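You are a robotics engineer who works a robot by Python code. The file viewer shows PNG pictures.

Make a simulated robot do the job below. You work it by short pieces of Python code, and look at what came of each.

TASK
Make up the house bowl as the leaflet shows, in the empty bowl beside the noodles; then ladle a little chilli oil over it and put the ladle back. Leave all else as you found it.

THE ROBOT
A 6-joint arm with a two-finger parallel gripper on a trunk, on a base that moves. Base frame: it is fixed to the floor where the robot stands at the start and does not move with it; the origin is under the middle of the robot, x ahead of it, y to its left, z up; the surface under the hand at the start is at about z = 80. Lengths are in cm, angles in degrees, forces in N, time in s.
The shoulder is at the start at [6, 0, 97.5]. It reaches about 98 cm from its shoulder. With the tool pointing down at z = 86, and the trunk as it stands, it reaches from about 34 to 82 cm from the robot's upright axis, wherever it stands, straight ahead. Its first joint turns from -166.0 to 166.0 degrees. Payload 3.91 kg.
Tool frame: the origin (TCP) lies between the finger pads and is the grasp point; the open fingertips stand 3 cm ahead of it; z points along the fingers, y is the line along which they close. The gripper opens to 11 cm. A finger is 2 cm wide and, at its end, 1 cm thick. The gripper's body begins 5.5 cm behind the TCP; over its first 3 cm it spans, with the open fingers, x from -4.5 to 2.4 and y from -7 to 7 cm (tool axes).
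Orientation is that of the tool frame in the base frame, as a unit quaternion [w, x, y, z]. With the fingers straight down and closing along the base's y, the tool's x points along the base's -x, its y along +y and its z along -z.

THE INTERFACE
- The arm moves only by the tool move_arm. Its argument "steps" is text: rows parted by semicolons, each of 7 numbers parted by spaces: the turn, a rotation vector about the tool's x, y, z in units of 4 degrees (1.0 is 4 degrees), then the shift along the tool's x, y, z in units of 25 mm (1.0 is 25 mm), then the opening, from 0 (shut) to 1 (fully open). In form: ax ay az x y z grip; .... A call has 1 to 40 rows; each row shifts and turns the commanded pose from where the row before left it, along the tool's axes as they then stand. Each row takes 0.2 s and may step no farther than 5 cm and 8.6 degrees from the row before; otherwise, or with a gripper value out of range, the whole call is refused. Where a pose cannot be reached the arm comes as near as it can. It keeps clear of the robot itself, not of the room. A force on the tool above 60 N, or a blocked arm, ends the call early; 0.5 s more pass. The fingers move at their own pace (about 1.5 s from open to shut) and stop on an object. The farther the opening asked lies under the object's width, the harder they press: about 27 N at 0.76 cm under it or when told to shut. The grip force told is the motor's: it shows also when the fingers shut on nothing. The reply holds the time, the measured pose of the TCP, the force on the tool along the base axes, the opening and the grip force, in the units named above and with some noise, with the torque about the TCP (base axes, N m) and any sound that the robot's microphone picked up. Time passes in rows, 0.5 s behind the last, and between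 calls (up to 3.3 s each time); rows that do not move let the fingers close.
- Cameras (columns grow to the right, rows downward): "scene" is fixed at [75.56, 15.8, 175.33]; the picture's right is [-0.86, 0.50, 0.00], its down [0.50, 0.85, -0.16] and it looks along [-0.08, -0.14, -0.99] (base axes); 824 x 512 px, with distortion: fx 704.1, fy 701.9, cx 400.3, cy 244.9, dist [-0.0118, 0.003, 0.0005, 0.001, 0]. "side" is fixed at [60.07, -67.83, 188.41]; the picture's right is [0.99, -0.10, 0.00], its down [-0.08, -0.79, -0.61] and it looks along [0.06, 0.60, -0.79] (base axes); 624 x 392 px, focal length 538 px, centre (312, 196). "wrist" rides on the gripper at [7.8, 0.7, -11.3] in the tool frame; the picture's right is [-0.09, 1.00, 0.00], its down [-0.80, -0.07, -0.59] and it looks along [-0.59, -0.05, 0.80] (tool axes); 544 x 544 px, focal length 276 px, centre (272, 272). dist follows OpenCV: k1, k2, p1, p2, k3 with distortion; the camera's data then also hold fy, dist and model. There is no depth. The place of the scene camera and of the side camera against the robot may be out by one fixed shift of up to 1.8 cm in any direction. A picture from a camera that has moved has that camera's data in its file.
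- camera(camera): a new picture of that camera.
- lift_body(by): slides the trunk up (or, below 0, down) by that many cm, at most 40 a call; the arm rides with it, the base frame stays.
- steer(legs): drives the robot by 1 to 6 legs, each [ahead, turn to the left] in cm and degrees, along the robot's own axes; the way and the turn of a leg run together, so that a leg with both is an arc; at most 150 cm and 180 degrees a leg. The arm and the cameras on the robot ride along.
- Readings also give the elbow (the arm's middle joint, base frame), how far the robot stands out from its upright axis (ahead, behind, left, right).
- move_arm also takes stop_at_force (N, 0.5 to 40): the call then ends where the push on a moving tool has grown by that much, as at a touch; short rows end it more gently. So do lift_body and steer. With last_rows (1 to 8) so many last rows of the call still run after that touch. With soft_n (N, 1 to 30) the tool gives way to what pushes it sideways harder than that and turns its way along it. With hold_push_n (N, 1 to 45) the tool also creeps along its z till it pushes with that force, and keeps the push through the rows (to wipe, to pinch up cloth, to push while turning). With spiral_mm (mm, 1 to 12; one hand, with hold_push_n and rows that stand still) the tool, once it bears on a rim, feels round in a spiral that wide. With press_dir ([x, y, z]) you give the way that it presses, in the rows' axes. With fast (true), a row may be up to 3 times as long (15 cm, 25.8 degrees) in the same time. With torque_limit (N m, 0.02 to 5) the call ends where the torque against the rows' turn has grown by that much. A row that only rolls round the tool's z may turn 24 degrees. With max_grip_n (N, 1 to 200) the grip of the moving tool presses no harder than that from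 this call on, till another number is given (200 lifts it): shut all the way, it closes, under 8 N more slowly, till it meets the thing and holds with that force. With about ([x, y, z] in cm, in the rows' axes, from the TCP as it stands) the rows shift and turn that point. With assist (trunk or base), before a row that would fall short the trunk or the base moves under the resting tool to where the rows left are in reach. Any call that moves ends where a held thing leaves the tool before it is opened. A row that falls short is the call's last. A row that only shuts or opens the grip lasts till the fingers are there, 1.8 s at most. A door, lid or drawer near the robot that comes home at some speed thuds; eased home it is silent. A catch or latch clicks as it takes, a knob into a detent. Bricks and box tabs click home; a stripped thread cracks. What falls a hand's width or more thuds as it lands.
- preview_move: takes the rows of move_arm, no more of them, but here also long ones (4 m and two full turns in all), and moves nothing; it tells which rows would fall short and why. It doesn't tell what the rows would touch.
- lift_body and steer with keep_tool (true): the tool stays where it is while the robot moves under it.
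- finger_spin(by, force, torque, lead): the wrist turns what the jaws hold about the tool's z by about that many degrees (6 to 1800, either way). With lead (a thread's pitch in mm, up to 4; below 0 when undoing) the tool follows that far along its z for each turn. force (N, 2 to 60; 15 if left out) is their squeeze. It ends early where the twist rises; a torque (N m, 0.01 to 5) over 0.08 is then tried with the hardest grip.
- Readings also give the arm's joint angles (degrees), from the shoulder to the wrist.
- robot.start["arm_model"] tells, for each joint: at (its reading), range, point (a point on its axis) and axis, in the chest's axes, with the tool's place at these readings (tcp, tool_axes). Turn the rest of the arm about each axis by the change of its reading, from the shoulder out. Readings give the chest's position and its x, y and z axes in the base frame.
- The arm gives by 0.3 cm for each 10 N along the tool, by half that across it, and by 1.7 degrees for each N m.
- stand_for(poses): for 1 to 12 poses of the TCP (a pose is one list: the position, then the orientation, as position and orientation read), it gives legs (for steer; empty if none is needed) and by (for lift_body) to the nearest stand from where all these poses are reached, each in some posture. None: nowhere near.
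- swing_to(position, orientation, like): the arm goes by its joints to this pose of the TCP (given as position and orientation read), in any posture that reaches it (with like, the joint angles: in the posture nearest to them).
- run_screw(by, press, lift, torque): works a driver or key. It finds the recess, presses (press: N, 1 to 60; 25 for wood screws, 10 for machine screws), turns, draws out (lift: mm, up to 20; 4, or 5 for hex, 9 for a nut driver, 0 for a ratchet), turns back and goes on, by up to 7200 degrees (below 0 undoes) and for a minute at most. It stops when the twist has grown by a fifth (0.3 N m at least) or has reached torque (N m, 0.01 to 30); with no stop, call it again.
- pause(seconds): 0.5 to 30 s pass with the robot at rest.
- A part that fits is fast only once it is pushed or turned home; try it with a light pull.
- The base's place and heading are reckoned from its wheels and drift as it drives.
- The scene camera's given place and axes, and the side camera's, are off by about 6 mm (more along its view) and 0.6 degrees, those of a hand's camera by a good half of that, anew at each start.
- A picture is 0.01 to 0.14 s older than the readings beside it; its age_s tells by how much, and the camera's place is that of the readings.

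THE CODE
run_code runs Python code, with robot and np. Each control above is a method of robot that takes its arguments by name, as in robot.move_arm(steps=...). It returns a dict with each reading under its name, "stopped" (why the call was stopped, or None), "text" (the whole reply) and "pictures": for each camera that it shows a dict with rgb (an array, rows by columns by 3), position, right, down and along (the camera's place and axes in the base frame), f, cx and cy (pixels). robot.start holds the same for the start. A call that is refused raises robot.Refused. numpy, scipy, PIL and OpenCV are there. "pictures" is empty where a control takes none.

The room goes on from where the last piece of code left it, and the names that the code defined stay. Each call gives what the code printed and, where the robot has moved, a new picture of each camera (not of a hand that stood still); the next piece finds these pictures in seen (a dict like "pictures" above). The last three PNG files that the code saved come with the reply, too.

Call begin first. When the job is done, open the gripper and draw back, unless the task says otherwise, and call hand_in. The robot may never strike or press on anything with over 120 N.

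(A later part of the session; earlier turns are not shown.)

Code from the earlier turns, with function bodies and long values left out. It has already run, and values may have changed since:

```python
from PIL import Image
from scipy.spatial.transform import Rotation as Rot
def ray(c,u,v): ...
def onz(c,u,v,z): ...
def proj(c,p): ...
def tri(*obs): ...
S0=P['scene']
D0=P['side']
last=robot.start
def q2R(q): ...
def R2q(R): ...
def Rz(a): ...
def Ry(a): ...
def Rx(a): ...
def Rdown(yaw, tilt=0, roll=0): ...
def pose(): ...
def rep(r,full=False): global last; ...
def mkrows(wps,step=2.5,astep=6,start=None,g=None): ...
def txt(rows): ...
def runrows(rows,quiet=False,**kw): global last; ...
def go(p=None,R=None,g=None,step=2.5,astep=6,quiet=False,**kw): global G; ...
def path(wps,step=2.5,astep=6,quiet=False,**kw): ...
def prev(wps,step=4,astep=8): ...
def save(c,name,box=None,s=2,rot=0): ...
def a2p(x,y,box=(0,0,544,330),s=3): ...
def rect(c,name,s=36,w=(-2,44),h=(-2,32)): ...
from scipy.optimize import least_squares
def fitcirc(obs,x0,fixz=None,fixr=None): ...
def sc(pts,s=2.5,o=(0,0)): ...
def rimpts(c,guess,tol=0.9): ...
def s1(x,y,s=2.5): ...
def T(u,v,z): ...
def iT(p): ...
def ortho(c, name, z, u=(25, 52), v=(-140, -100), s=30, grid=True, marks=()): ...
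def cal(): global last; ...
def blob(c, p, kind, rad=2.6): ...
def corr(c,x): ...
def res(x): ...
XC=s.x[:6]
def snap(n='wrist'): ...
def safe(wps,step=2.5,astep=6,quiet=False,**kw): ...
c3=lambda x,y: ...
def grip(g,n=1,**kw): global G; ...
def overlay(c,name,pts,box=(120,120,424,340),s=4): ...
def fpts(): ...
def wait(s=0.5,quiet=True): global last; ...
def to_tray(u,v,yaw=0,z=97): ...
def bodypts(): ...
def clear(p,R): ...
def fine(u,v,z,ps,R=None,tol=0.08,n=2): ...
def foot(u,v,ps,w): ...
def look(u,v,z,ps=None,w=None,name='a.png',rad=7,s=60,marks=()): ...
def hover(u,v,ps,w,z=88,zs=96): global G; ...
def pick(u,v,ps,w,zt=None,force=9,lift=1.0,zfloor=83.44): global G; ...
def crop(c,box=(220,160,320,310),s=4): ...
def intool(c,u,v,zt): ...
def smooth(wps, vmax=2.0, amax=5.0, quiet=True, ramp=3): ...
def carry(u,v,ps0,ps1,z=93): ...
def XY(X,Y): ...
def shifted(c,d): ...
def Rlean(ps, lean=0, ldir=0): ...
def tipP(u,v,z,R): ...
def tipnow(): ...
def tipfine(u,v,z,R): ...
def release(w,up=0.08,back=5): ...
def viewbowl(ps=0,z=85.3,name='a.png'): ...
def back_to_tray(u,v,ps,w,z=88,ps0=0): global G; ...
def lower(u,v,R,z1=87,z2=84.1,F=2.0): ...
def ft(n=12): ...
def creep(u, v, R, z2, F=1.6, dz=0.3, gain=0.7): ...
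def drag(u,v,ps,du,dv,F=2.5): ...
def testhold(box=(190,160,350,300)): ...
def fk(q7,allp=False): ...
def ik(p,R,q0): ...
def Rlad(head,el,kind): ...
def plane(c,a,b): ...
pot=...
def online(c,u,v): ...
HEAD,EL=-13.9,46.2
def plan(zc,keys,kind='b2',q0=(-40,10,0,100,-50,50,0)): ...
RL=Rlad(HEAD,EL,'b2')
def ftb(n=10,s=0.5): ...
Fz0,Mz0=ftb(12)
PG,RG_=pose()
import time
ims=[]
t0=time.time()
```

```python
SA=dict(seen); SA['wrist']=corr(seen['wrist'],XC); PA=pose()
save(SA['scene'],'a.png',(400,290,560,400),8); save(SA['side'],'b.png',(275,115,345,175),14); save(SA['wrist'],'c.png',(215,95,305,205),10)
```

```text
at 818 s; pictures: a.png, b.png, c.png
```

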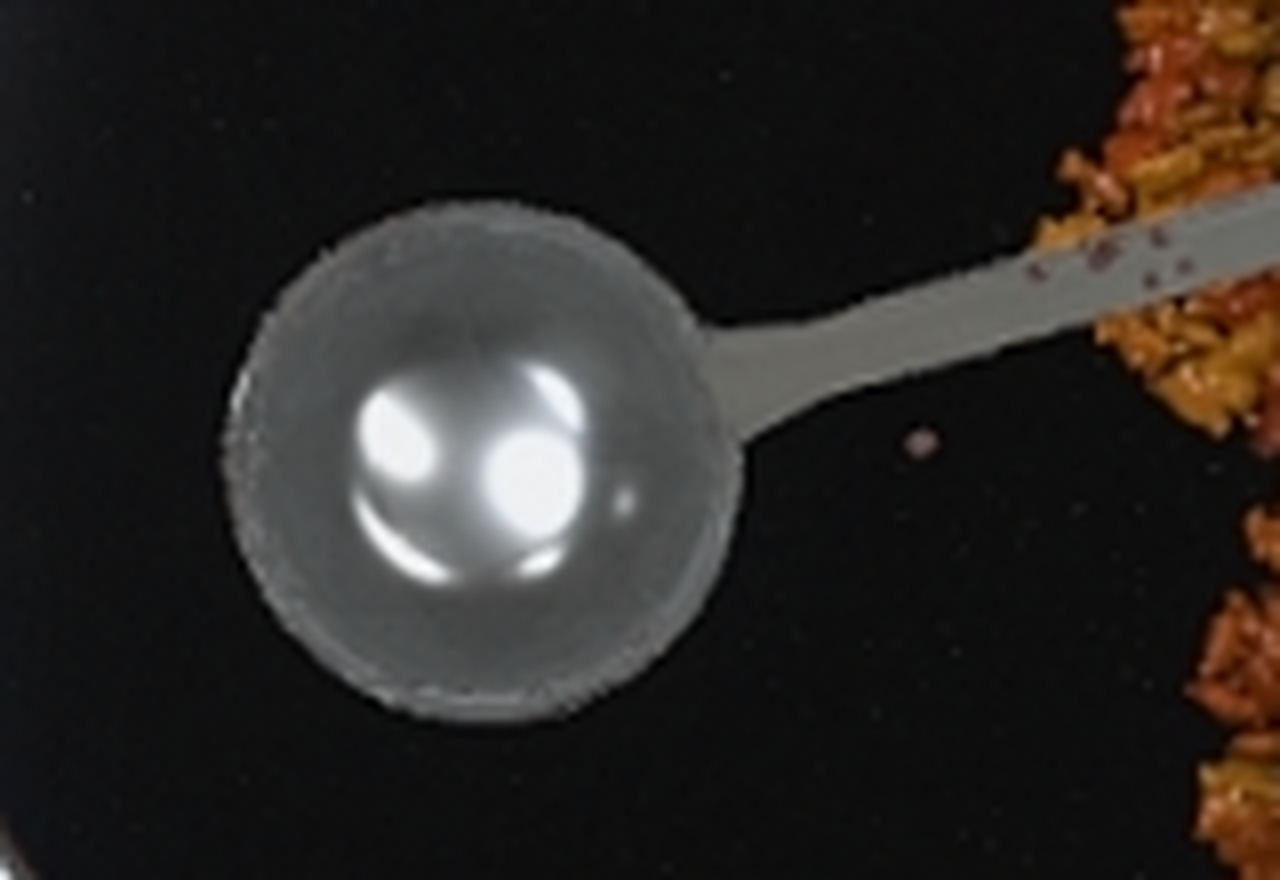

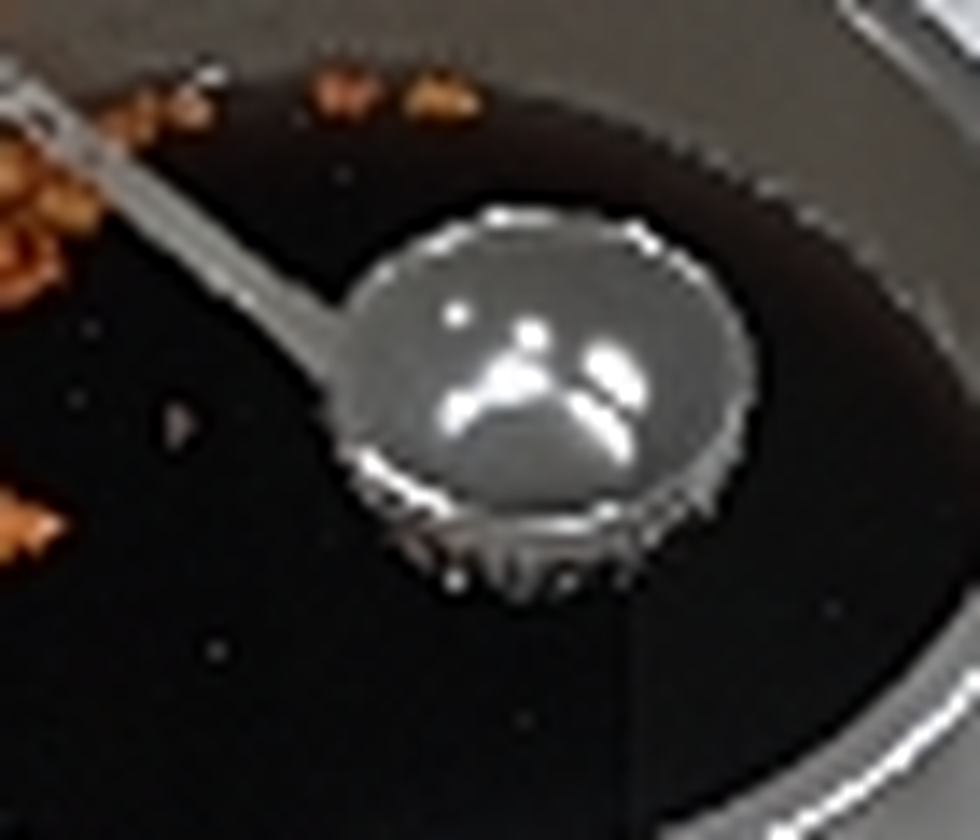

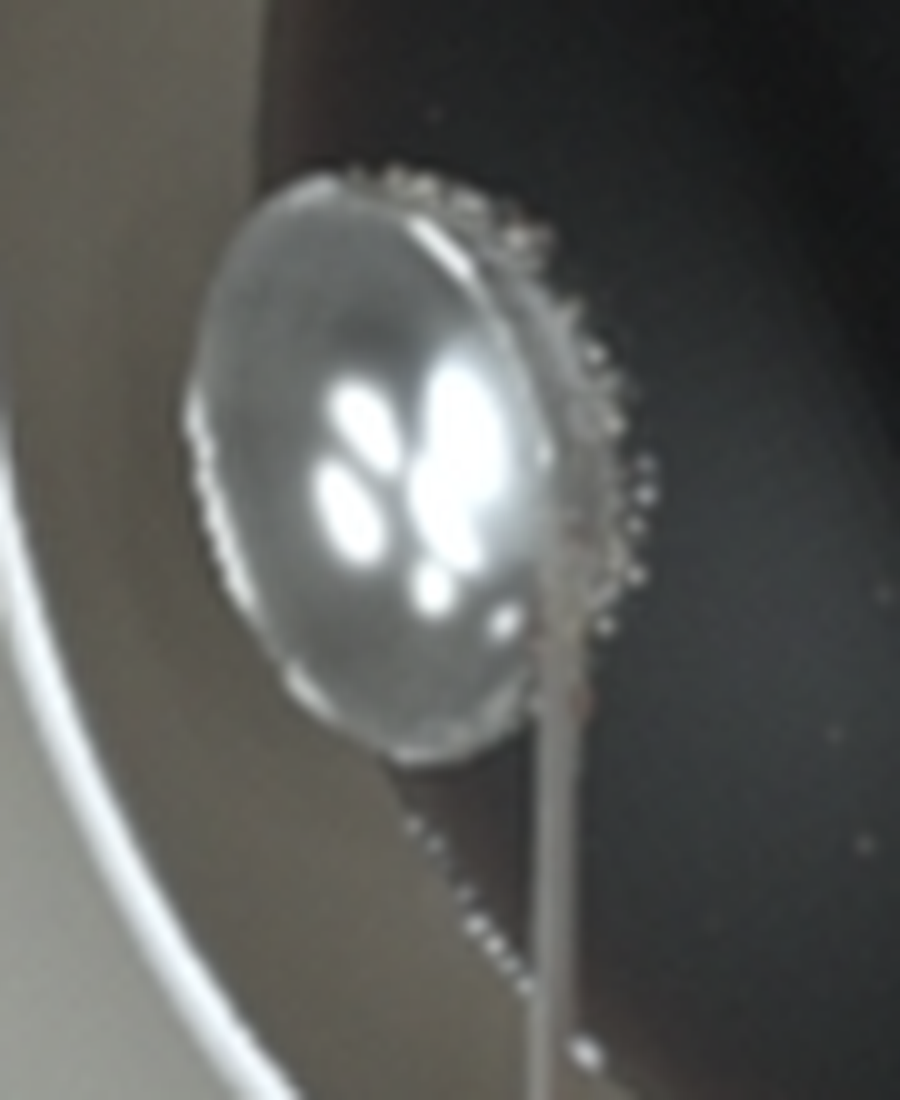

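```python
t0=time.time()
print(ftb(5,0.6),time.time()-t0)
def fitrim(obs,x0):
    def res(x):
        n=Rot.from_rotvec([x[4],x[5],0]).apply([0,0,1]); out=[]
        for c,pts in obs:
            for u,v in pts:
                o,d=ray(c,u,v); p=o+d*((x[:3]-o)@n)/(d@n); out.append(np.linalg.norm(p-x[:3])-x[3])
        return np.array(out)
    s=least_squares(res,x0); return s.x,Rot.from_rotvec([s.x[4],s.x[5],0]).apply([0,0,1]),np.sqrt(np.mean(s.fun**2))
# fixed cameras: shift into the present frame by the pot's rim
def potshift(c,pts):
    x,_=fitcirc([(c,pts)],pot,fixr=pot[3]); return pot[:3]-x[:3]
dS=potshift(S0,[(373,340),(490,222),(609,340),(490,460),(408,256),(574,256),(574,425),(408,425)]); dD=potshift(D0,[(243,142),(298,102),(355,142),(298,183)]); print(dS,dD)
Sx=shifted(SA['scene'],dS); Dx=shifted(SA['side'],dD)
o=[(Sx,sc([(222,450),(480,198),(744,460),(480,724),(300,270),(670,280),(300,650),(670,645)],8,(400,290))),
   (SA['wrist'],sc([(186,410),(230,235),(330,174),(470,270),(550,450),(420,766),(290,680),(510,715)],10,(215,95))),
   (Dx,sc([(330,385),(530,205),(758,375),(545,535),(390,260),(700,265),(700,480)],14,(275,115)))]
x,n,e=fitrim(o,[69,16,97,3.5,0,0]); print(x,n,e)
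p,R=PA; CUPT=R.T@(x[:3]-p); NT=R.T@n; print('in tool',CUPT,NT)
```

```text
(array([-0.08,  0.16, -0.99]), array([ 3.8, 17.6, -2. ])) 10.933137655258179
[ 0.85 -2.02 -1.77] [ 0.55 -2.02 -0.82]
[69.88 15.7  96.04  3.56  0.02  0.01] [ 0.01 -0.02  1.  ] 0.09627157946780197
in tool [ 0.05 -2.45 27.83] [ 0.02 -0.7  -0.71]
at 821 s; pictures: scene, wrist, side
```

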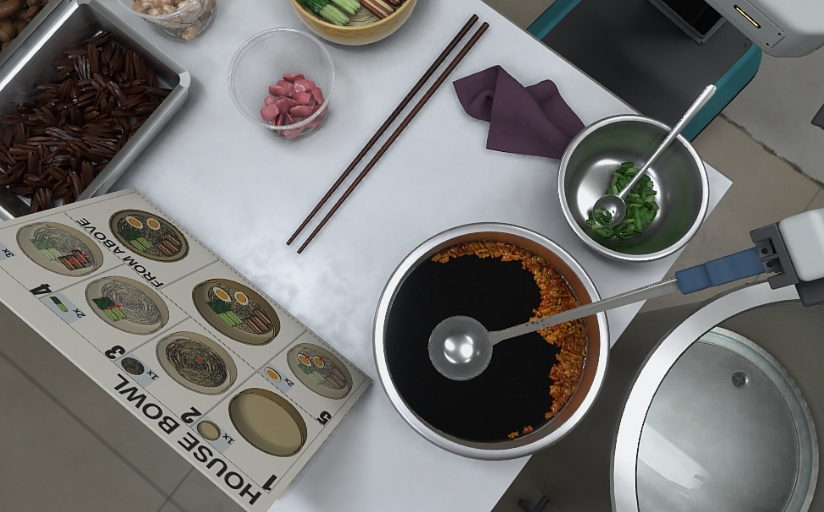

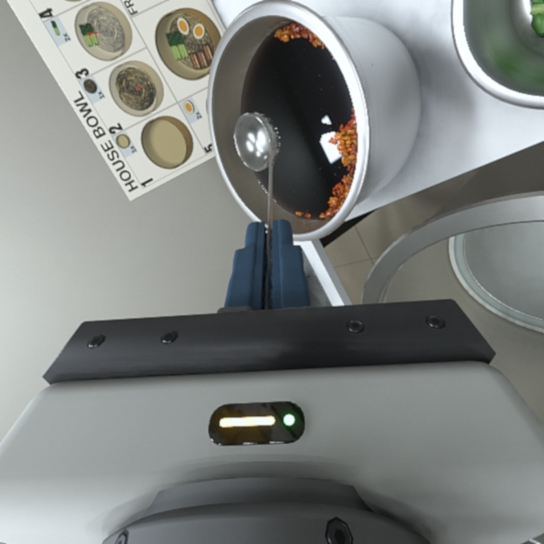

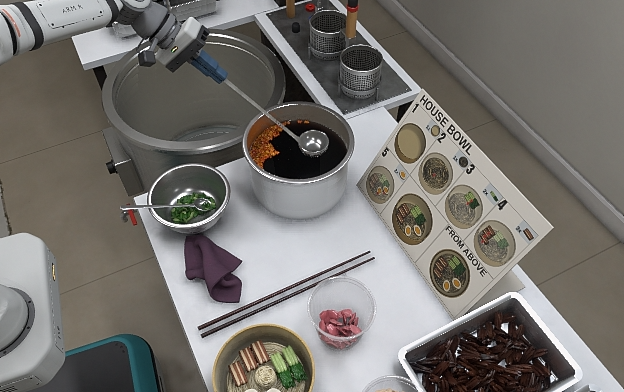

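```python
t0=time.time()
FA,MA=ftb(30,1.0); print(FA,MA,time.time()-t0)
c=snap('scene'); save(c,'a.png',(400,290,560,400),8); save(snap('side'),'b.png',(275,115,345,175),14)
```

```text
[-0.01  0.04 -1.09] [ 3.83 16.77 -0.17] 91.69084525108337
at 851 s; pictures: scene, wrist, side, a.png, b.png
```

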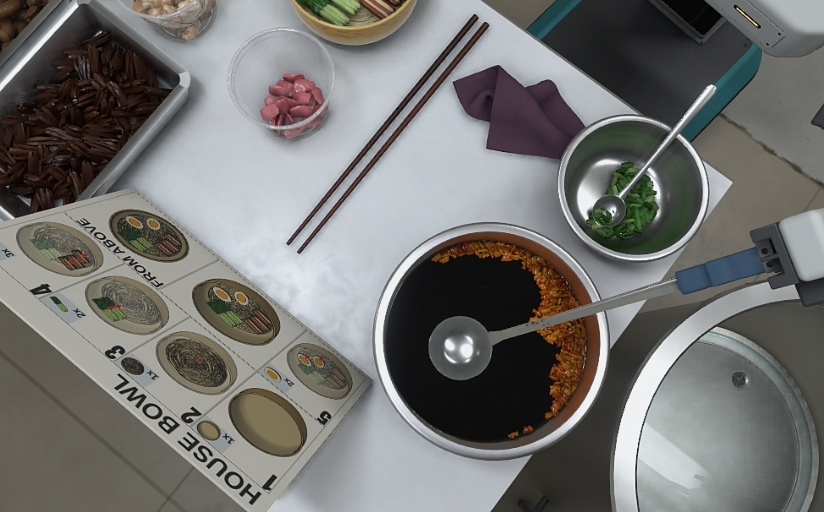

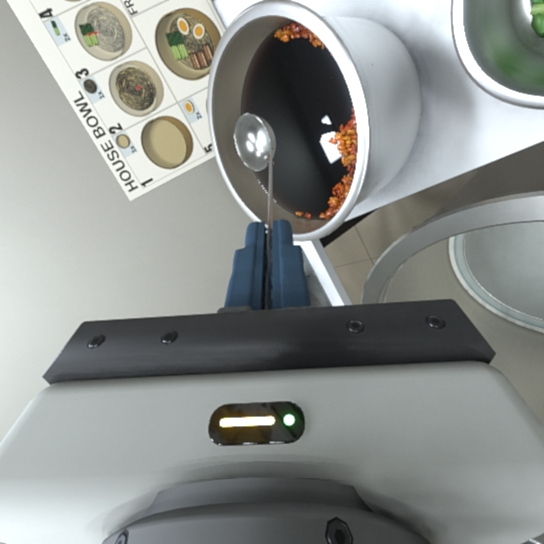

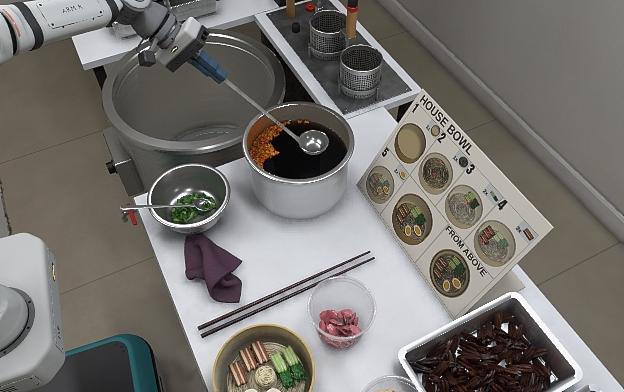

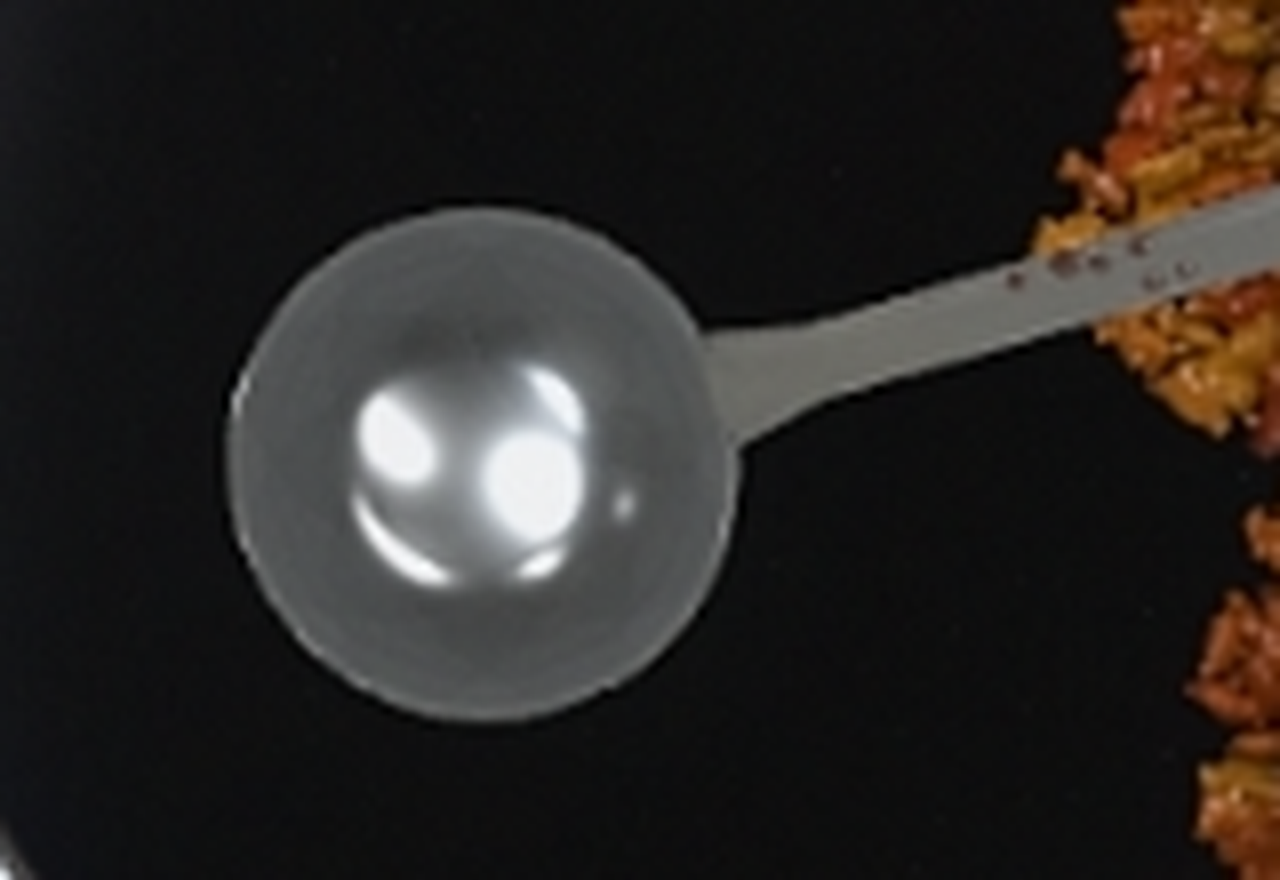

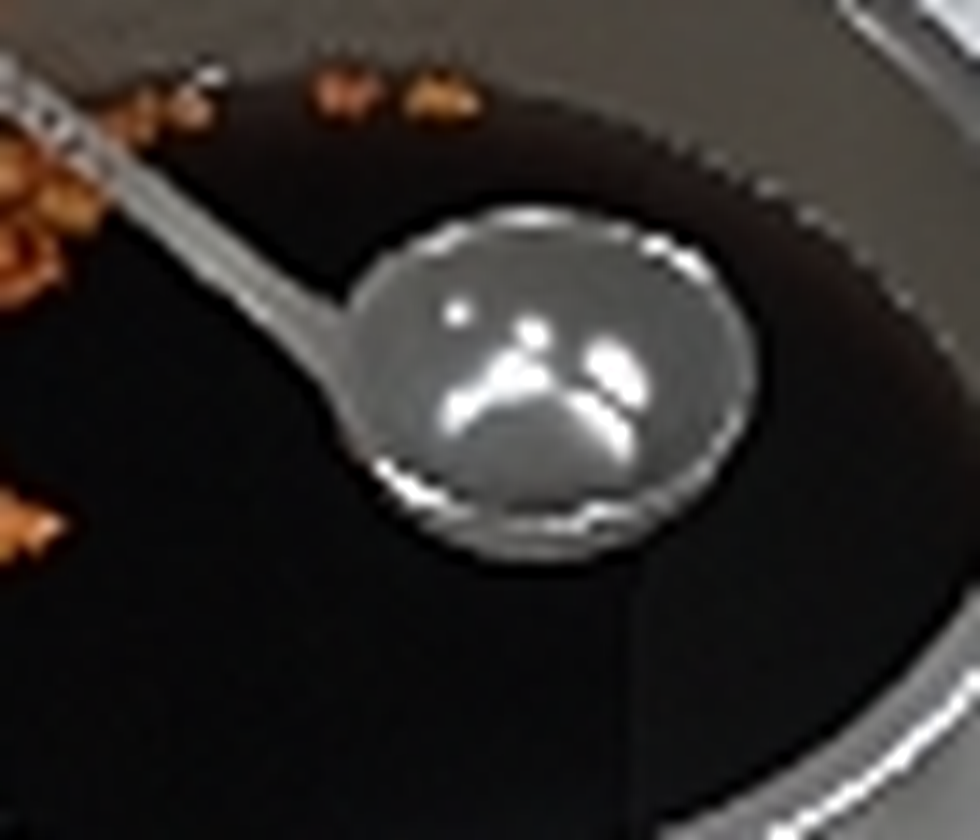

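```python
def cupnow():
    p,R=pose(); return p+R@CUPT,R@NT
def cupwp(c,R): return (np.array(c,float)-R@CUPT,R)
def cupgo(keys,vmax=1.0,amax=3.0,sub=6):
    # keys: (cup centre, R); subdivided so that the cup goes straight
    c0,_=cupnow(); R0=pose()[1]; w=[]
    for c1,R1 in keys:
        c1=np.array(c1,float); rv=Rot.from_matrix(R0.T@R1).as_rotvec()
        for t in np.linspace(0,1,sub+1)[1:]: w.append(cupwp(c0+(c1-c0)*t,R0@Rot.from_rotvec(rv*t).as_matrix()))
        c0,R0=c1,R1
    return smooth(w,vmax,amax)
def tilt(): return np.degrees(np.arccos(cupnow()[1][2]))
def trio(name,rad=7):
    c0,_=cupnow(); ims=[]
    for n,d in (('scene',dS),('side',dD),('wrist',0*dS)):
        c=shifted(snap(n),d); u,v=proj(c,c0-[0,0,1.5]); r=rad*c['f']/np.linalg.norm(c0-c['position'])
        ims.append(np.array(Image.fromarray(c['rgb']).crop((int(u-r),int(v-r),int(u+r),int(v+r))).resize((520,520),Image.LANCZOS)))
    Image.fromarray(np.hstack(ims)).save(name)
t0=time.time()
RLv=Rlad(HEAD,45.3,'b2'); c0=np.array([68.0,16.3,96.5])
cupgo([(c0,RLv@Rz(35))],0.8,5); print(cupnow(),tilt(),time.time()-t0); trio('a.png')
cupgo([(c0,RLv@Rz(80))],0.8,6); print(cupnow(),tilt(),time.time()-t0); trio('b.png')
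print(ftb(4,0.7),time.time()-t0); trio('c.png')
```

```text
(array([68.09, 16.16, 96.31]), array([-0.19, -0.38,  0.9 ])) 25.26400425280326 8.606712102890015
(array([68.08, 16.43, 96.6 ]), array([-0.58, -0.57,  0.58])) 54.73172008788147 22.556166172027588
(array([-0.05,  0.23, -1.06]), array([ 5.25, 16.5 , -0.5 ])) 35.271068811416626
at 859 s; pictures: scene, wrist, side, a.png, b.png, c.png
```

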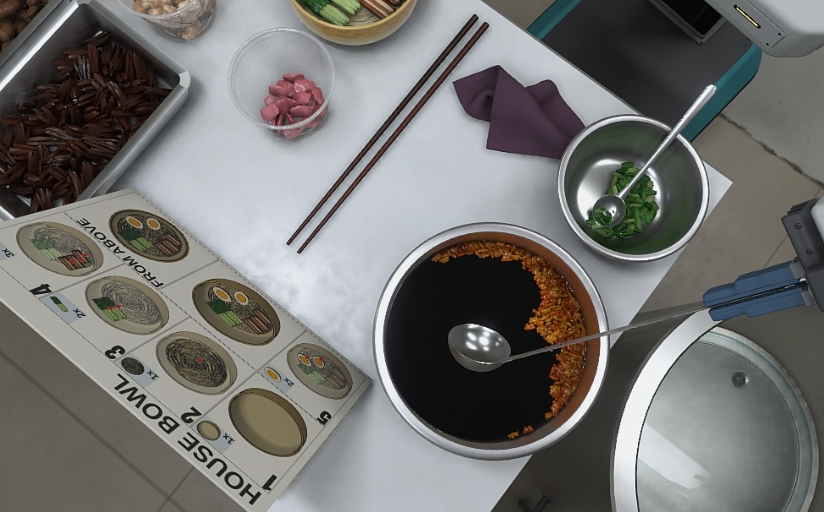

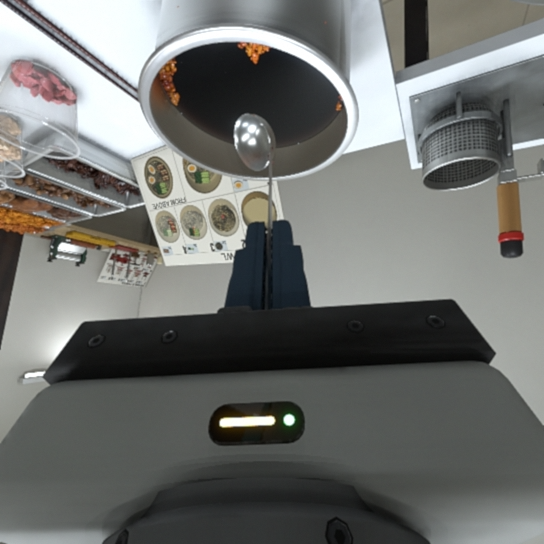

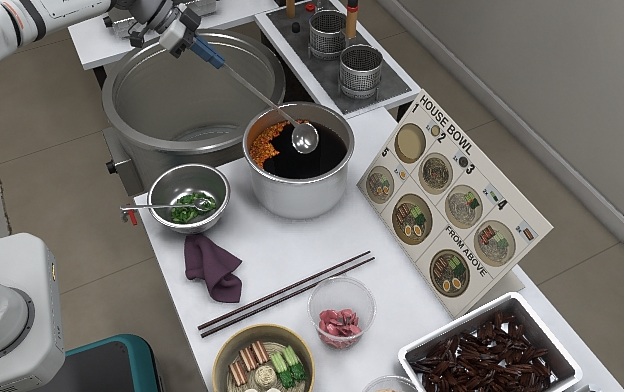

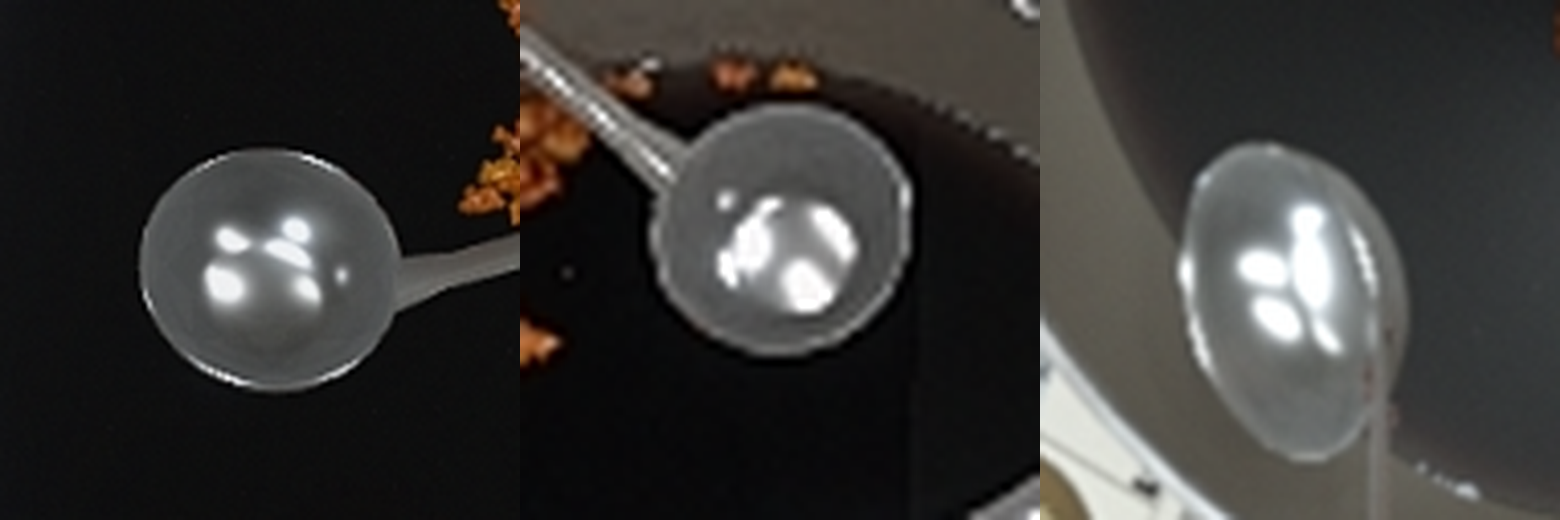

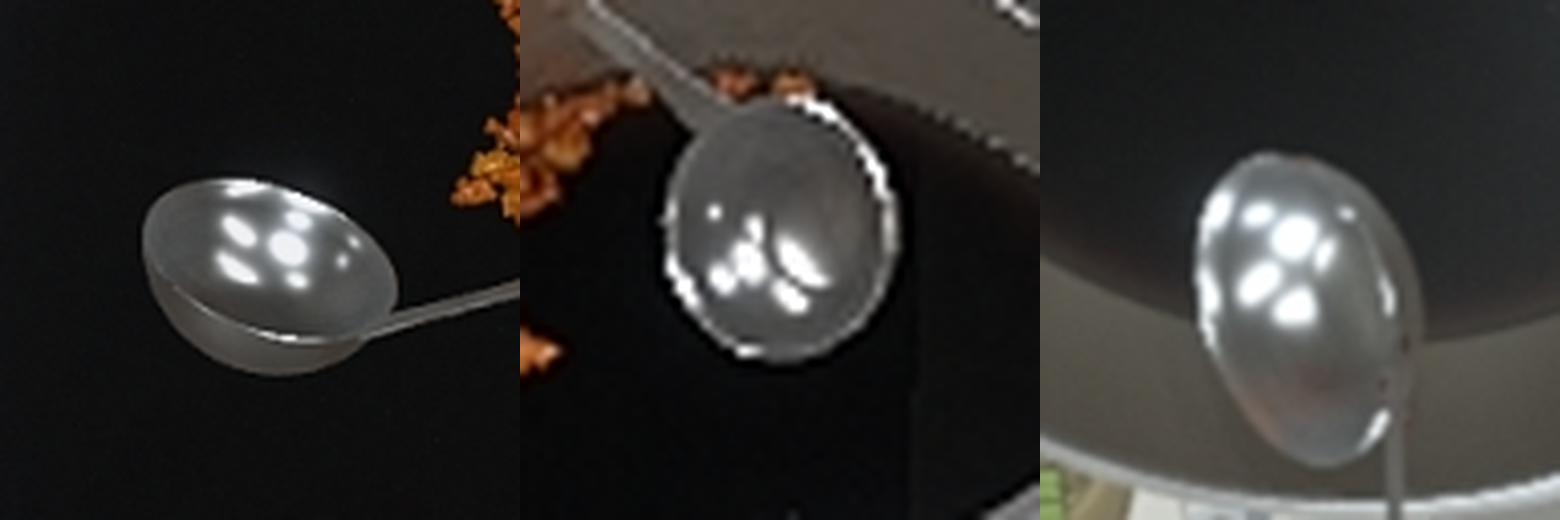

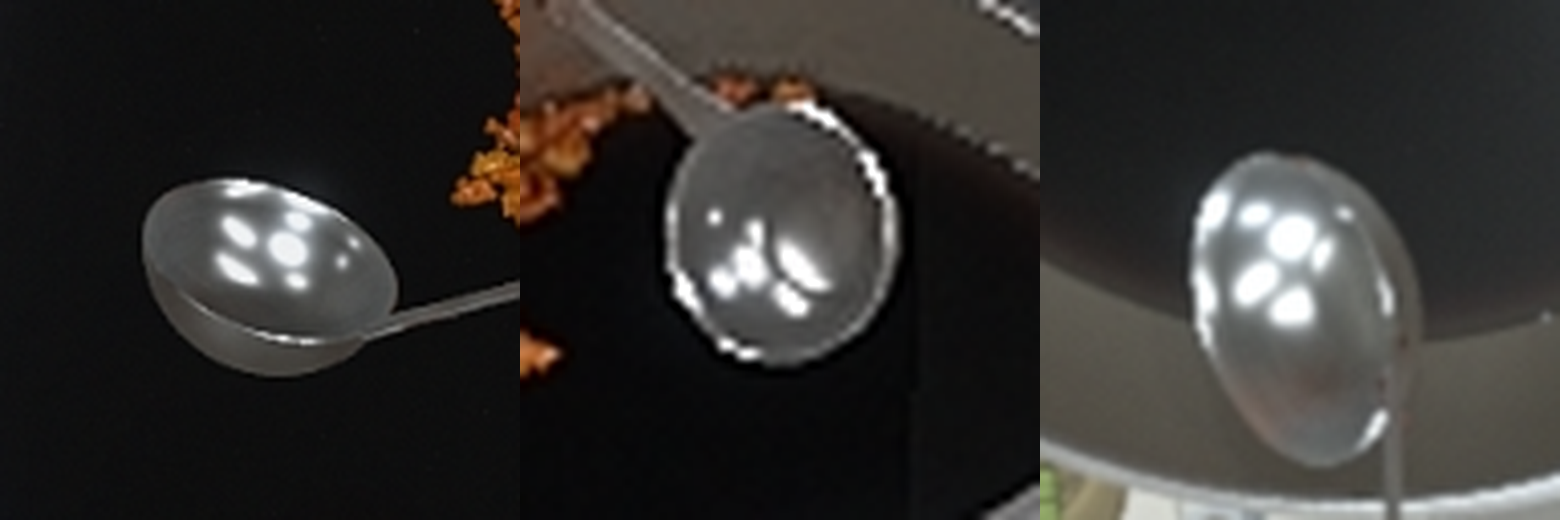

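```python
t0=time.time()
cd=np.array([70.0,15.7,0])
cupgo([(cd+[0,0,93.5],RLv@Rz(55))],1.0,6)
cupgo([(cd+[0,0,89.6],RLv@Rz(55))],0.5,6); print(cupnow(),tilt(),last['wrist_force'],last['torque'],time.time()-t0); trio('a.png')
cupgo([(cd+[0,0,87.6],RLv@Rz(20)),(cd+[0,0,87.6],RLv)],0.5,5); print(cupnow(),tilt(),last['wrist_force'],last['torque'],time.time()-t0); trio('b.png')
```

```text
(array([70.05, 15.65, 89.34]), array([-0.36, -0.52,  0.78])) 38.90079070981043 [-1.7, -0.1, -0.9] [0.02, 0.11, -0.02] 336.115357875824
(array([70.  , 15.67, 87.83]), array([-0.  , -0.02,  1.  ])) 0.9121523894412725 [-0.1, 0.4, -0.5] [0.0, 0.11, -0.02] 623.3189206123352
at 868 s; pictures: scene, wrist, side, a.png, b.png
```

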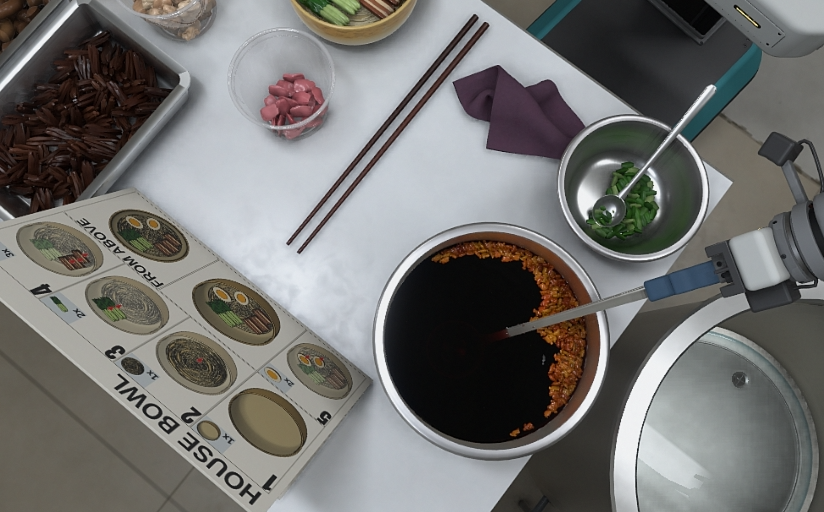

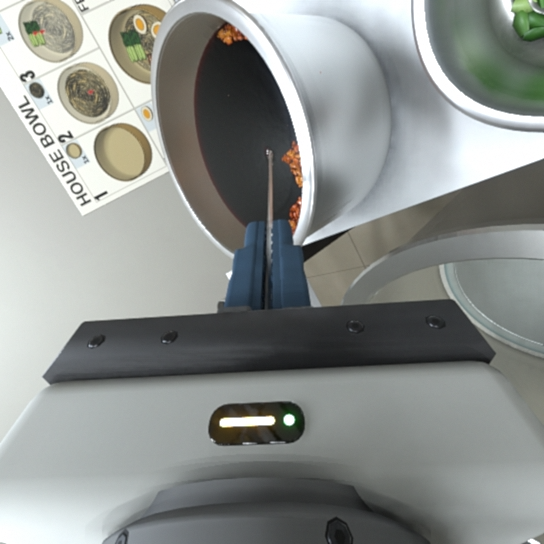

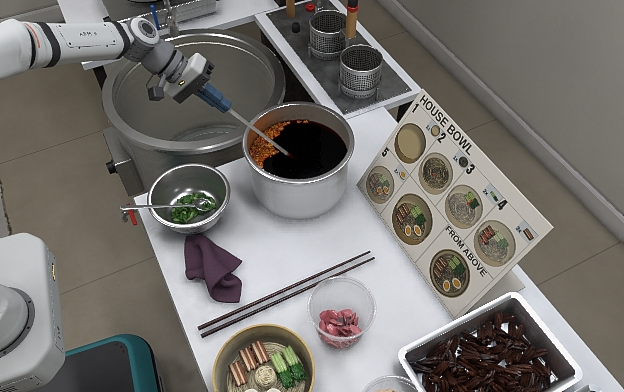

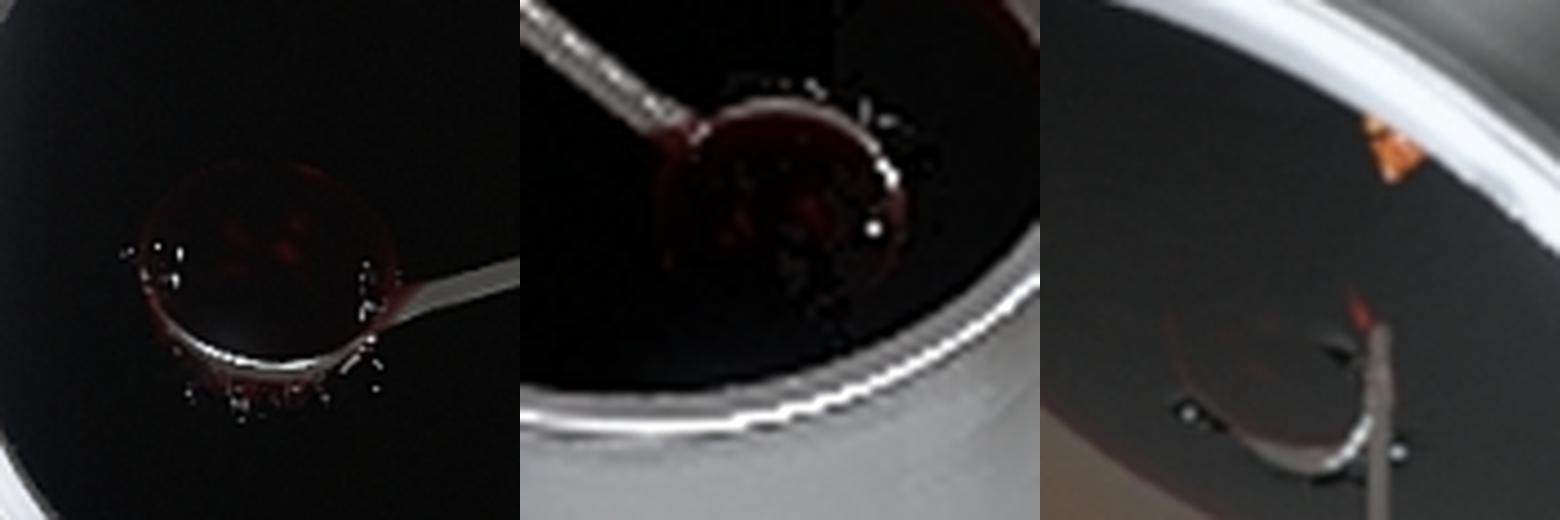

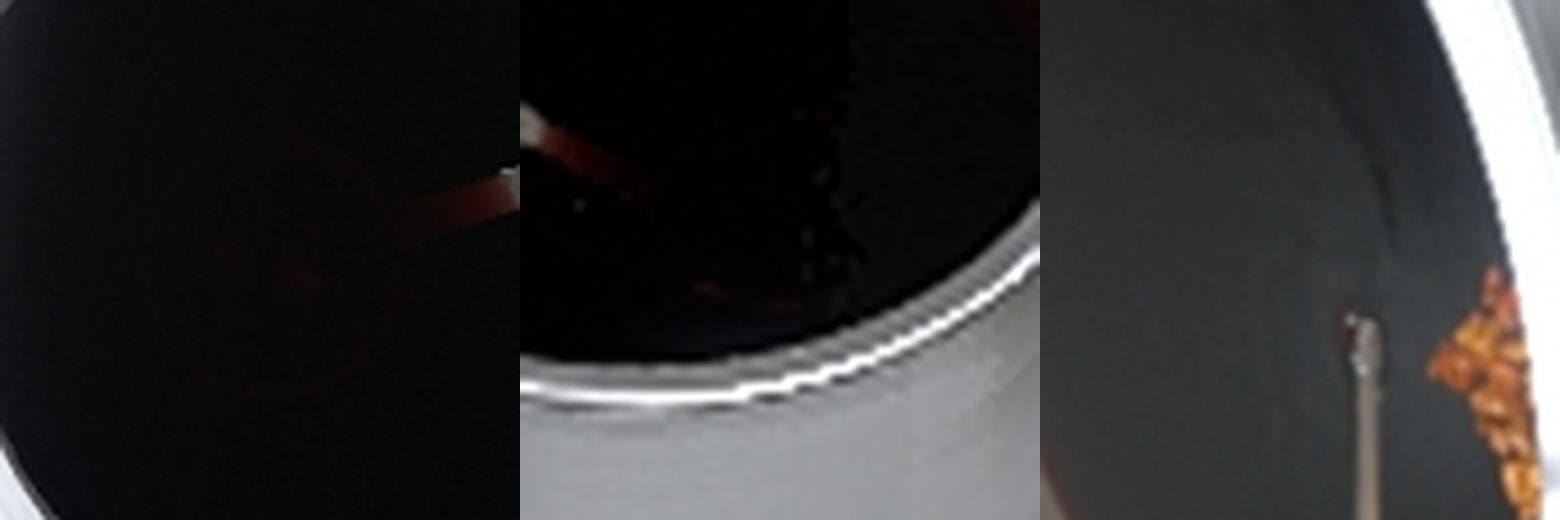

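```python
t0=time.time()
cupgo([(cd+[0,0,89.0],RLv@Rz(15)),(cd+[0,0,94.3],RLv@Rz(15))],0.4,5); print(cupnow(),tilt(),last['wrist_force'],last['torque'],time.time()-t0); trio('a.png')
print(ftb(3,0.7),time.time()-t0); trio('b.png')
```

```text
(array([69.88, 15.65, 94.16]), array([-0.06, -0.19,  0.98])) 11.494923443532366 [-0.6, 0.0, -1.6] [0.1, 0.27, -0.01] 352.20388436317444
(array([-0.12, -0.06, -1.49]), array([ 8.67, 24.67, -0.67])) 462.41588139533997
at 879 s; pictures: scene, wrist, side, a.png, b.png
```

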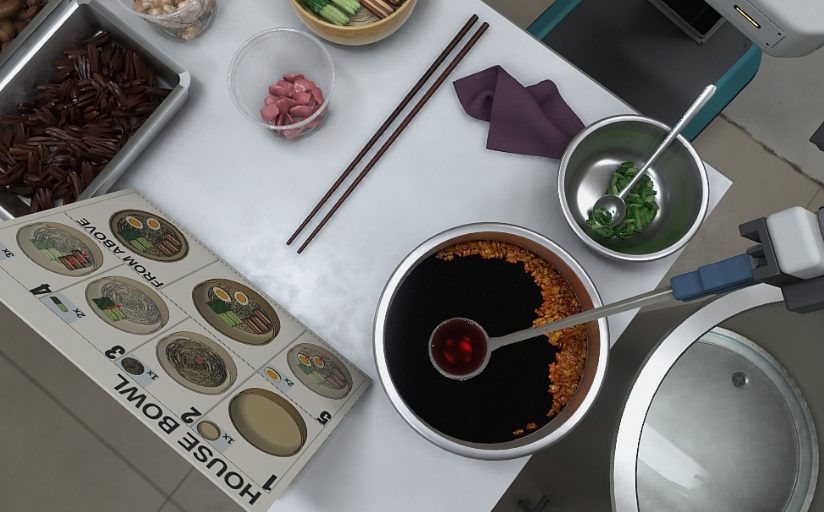

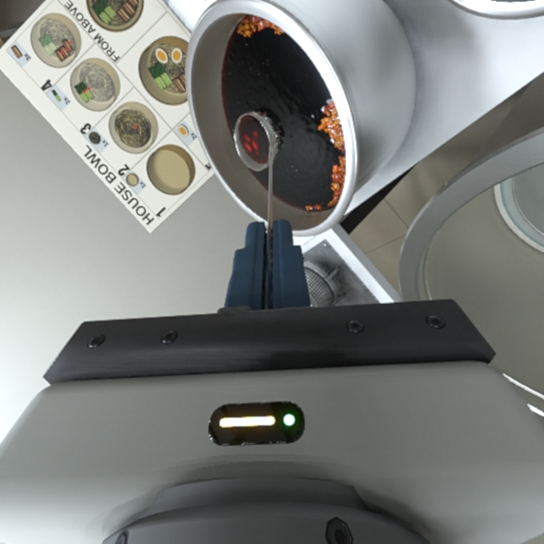

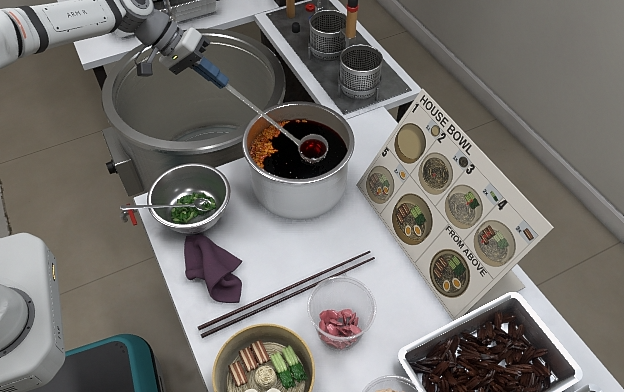

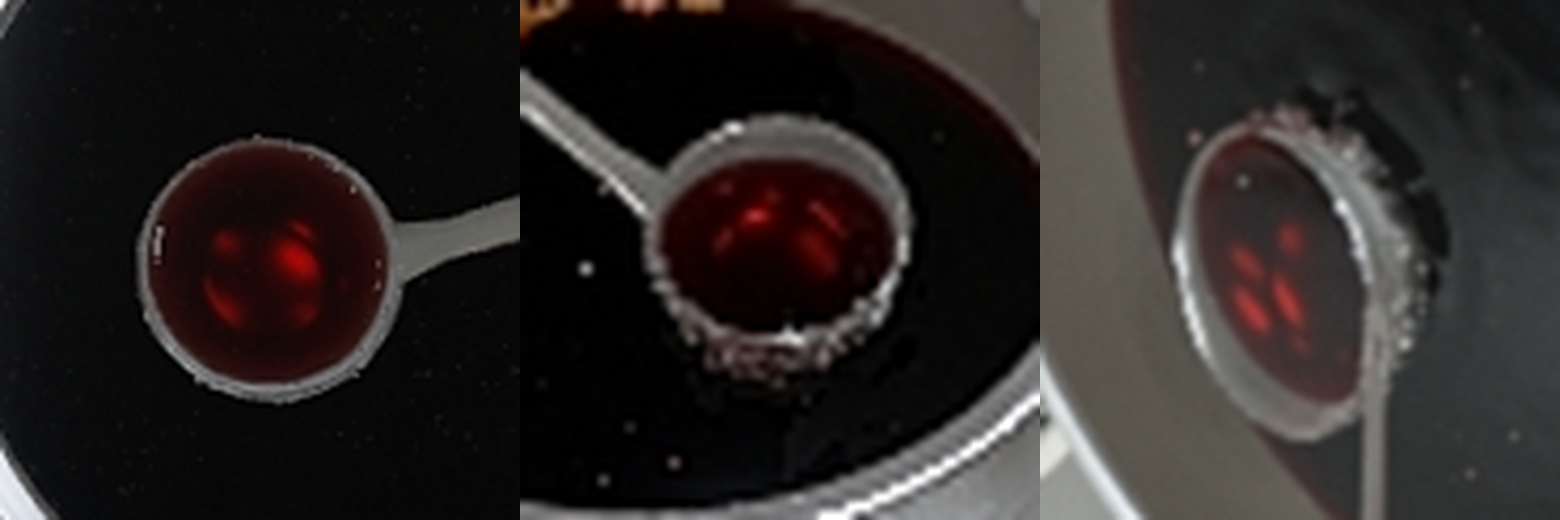

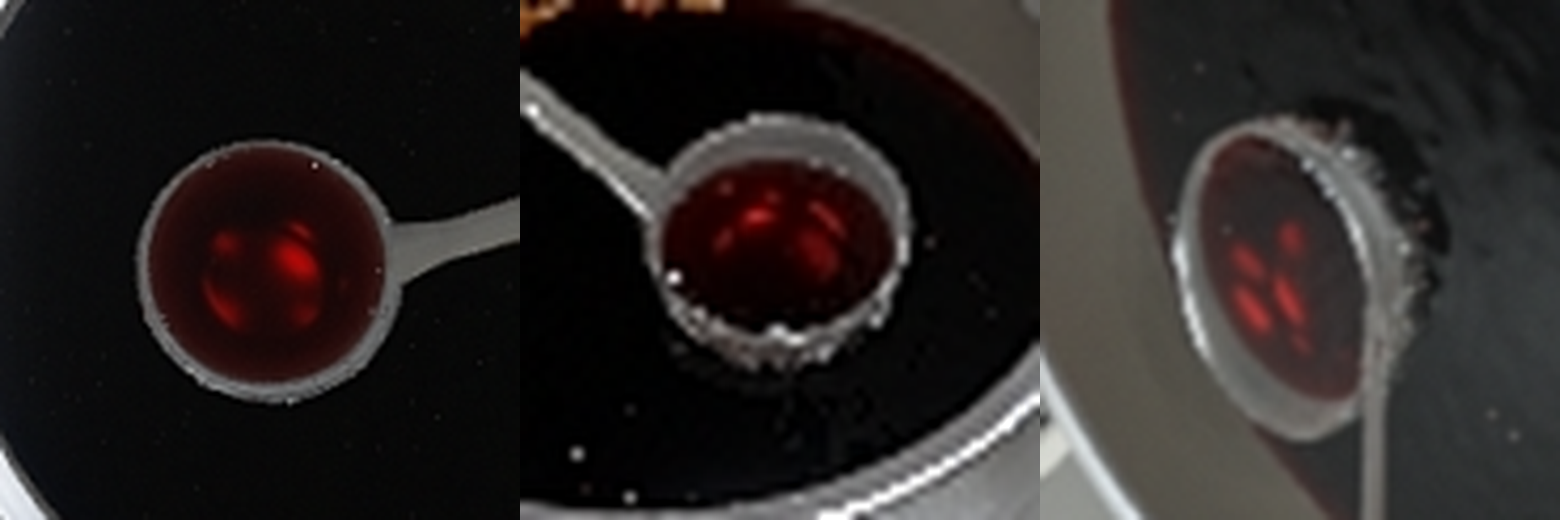

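```python
t0=time.time()
wait(0.5); print(cupnow(),tilt(),last['opening'])
cupgo([(cd+[0,0,94.3],RLv@Rz(28))],0.4,2.5); wait(2.0); print(tilt(),last['mean force'],last['torque'],time.time()-t0)
cupgo([(cd+[-1,0.2,95.5],RLv)],0.5,3.5); print(cupnow(),tilt(),time.time()-t0)
print(ftb(6,0.8),time.time()-t0); trio('a.png')
```

```text
(array([69.89, 15.66, 94.16]), array([-0.06, -0.19,  0.98])) 11.494923443532366 0.3
20.551180418408812 [0.08, 0.03, -1.17] [0.08, 0.2, -0.02] 318.60989332199097
(array([68.88, 15.73, 95.23]), array([ 0.  , -0.02,  1.  ])) 1.0186763711747773 396.18058943748474
(array([-0.1 , -0.04, -1.19]), array([ 3.67, 16.83, -0.17])) 409.94355511665344
at 895 s; pictures: scene, wrist, side, a.png
```

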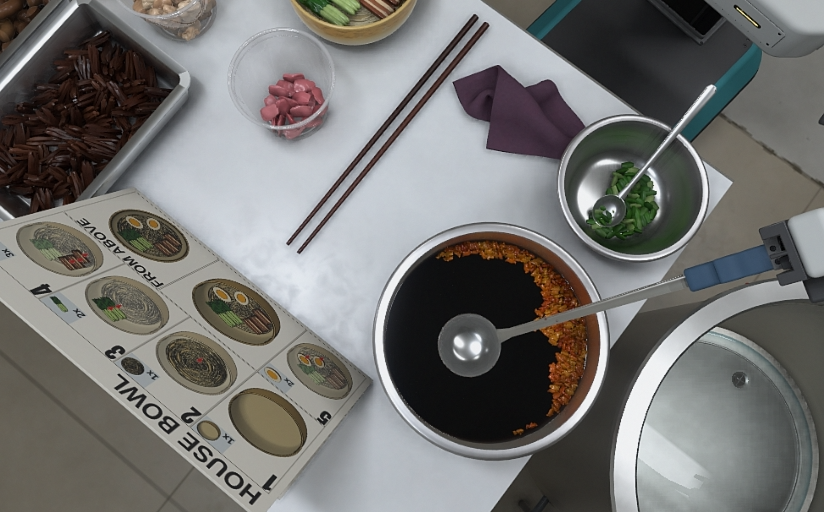

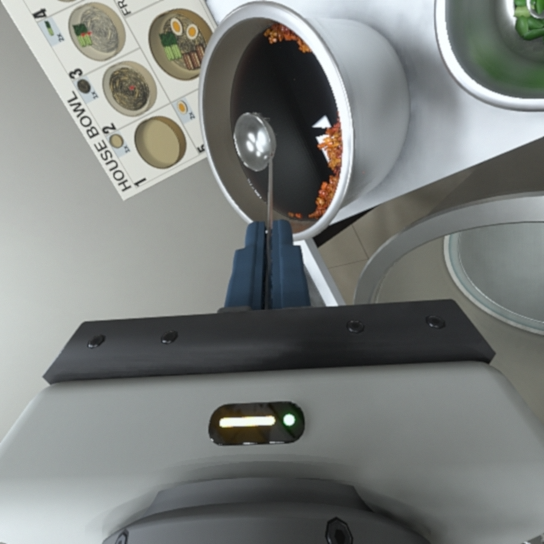

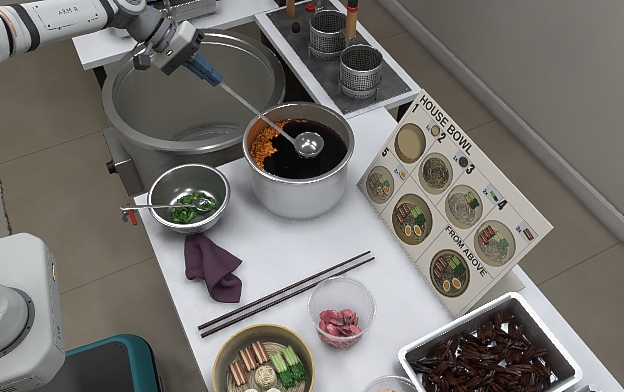

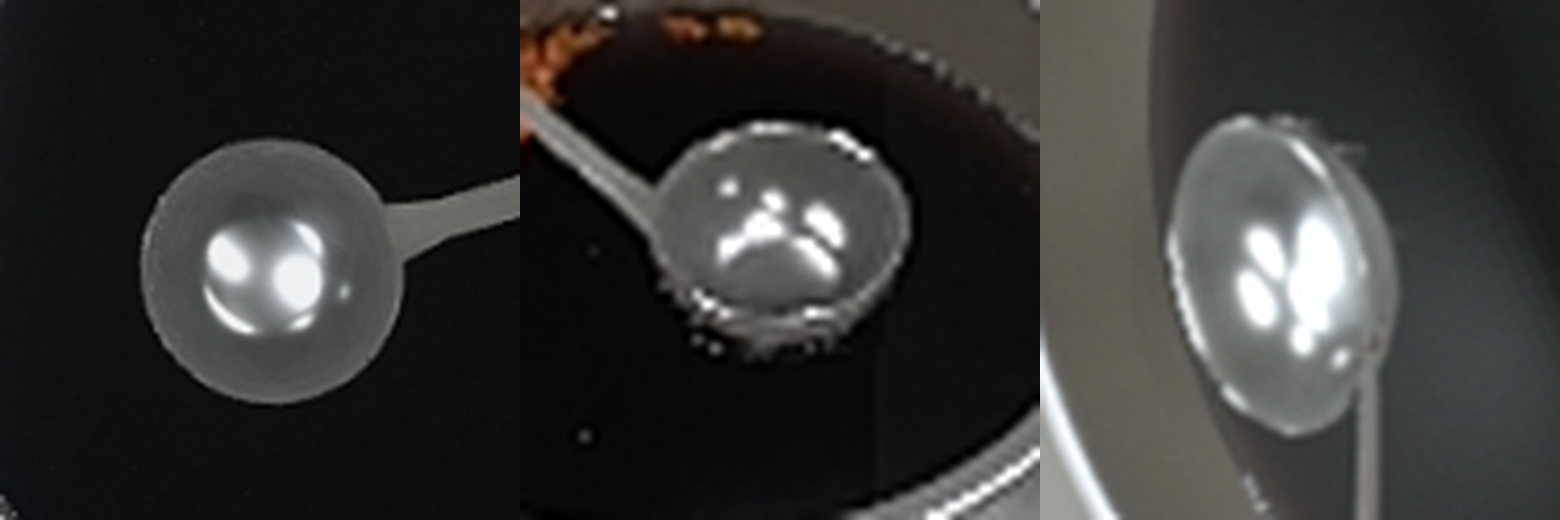

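```python
t0=time.time()
cupgo([(cd+[0,0,94],RLv@Rz(50))],1.0,7)
cupgo([(cd+[0,0,89.8],RLv@Rz(50)),(cd+[0,0,87.8],RLv@Rz(12))],0.6,6); print(cupnow(),tilt(),last['torque'],last['time_s'],time.time()-t0)
cupgo([(cd+[0,0,92.5],RLv@Rz(12)),(np.array([68.5,16.3,103]),RLv@Rz(26))],0.9,5); print(cupnow(),tilt(),last['wrist_force'],last['torque'],last['time_s'],time.time()-t0); trio('a.png')
```

```text
(array([69.88, 15.76, 87.66]), array([-0.05, -0.16,  0.99])) 9.515904649854933 [0.01, 0.13, 0.02] 901.6 212.8872401714325
(array([ 68.59,  16.26, 103.13]), array([-0.13, -0.3 ,  0.94])) 19.11891828440789 [0.1, -0.3, -0.4] [0.02, 0.15, 0.03] 906.3 294.51313519477844
at 906 s; pictures: scene, wrist, side, a.png
```

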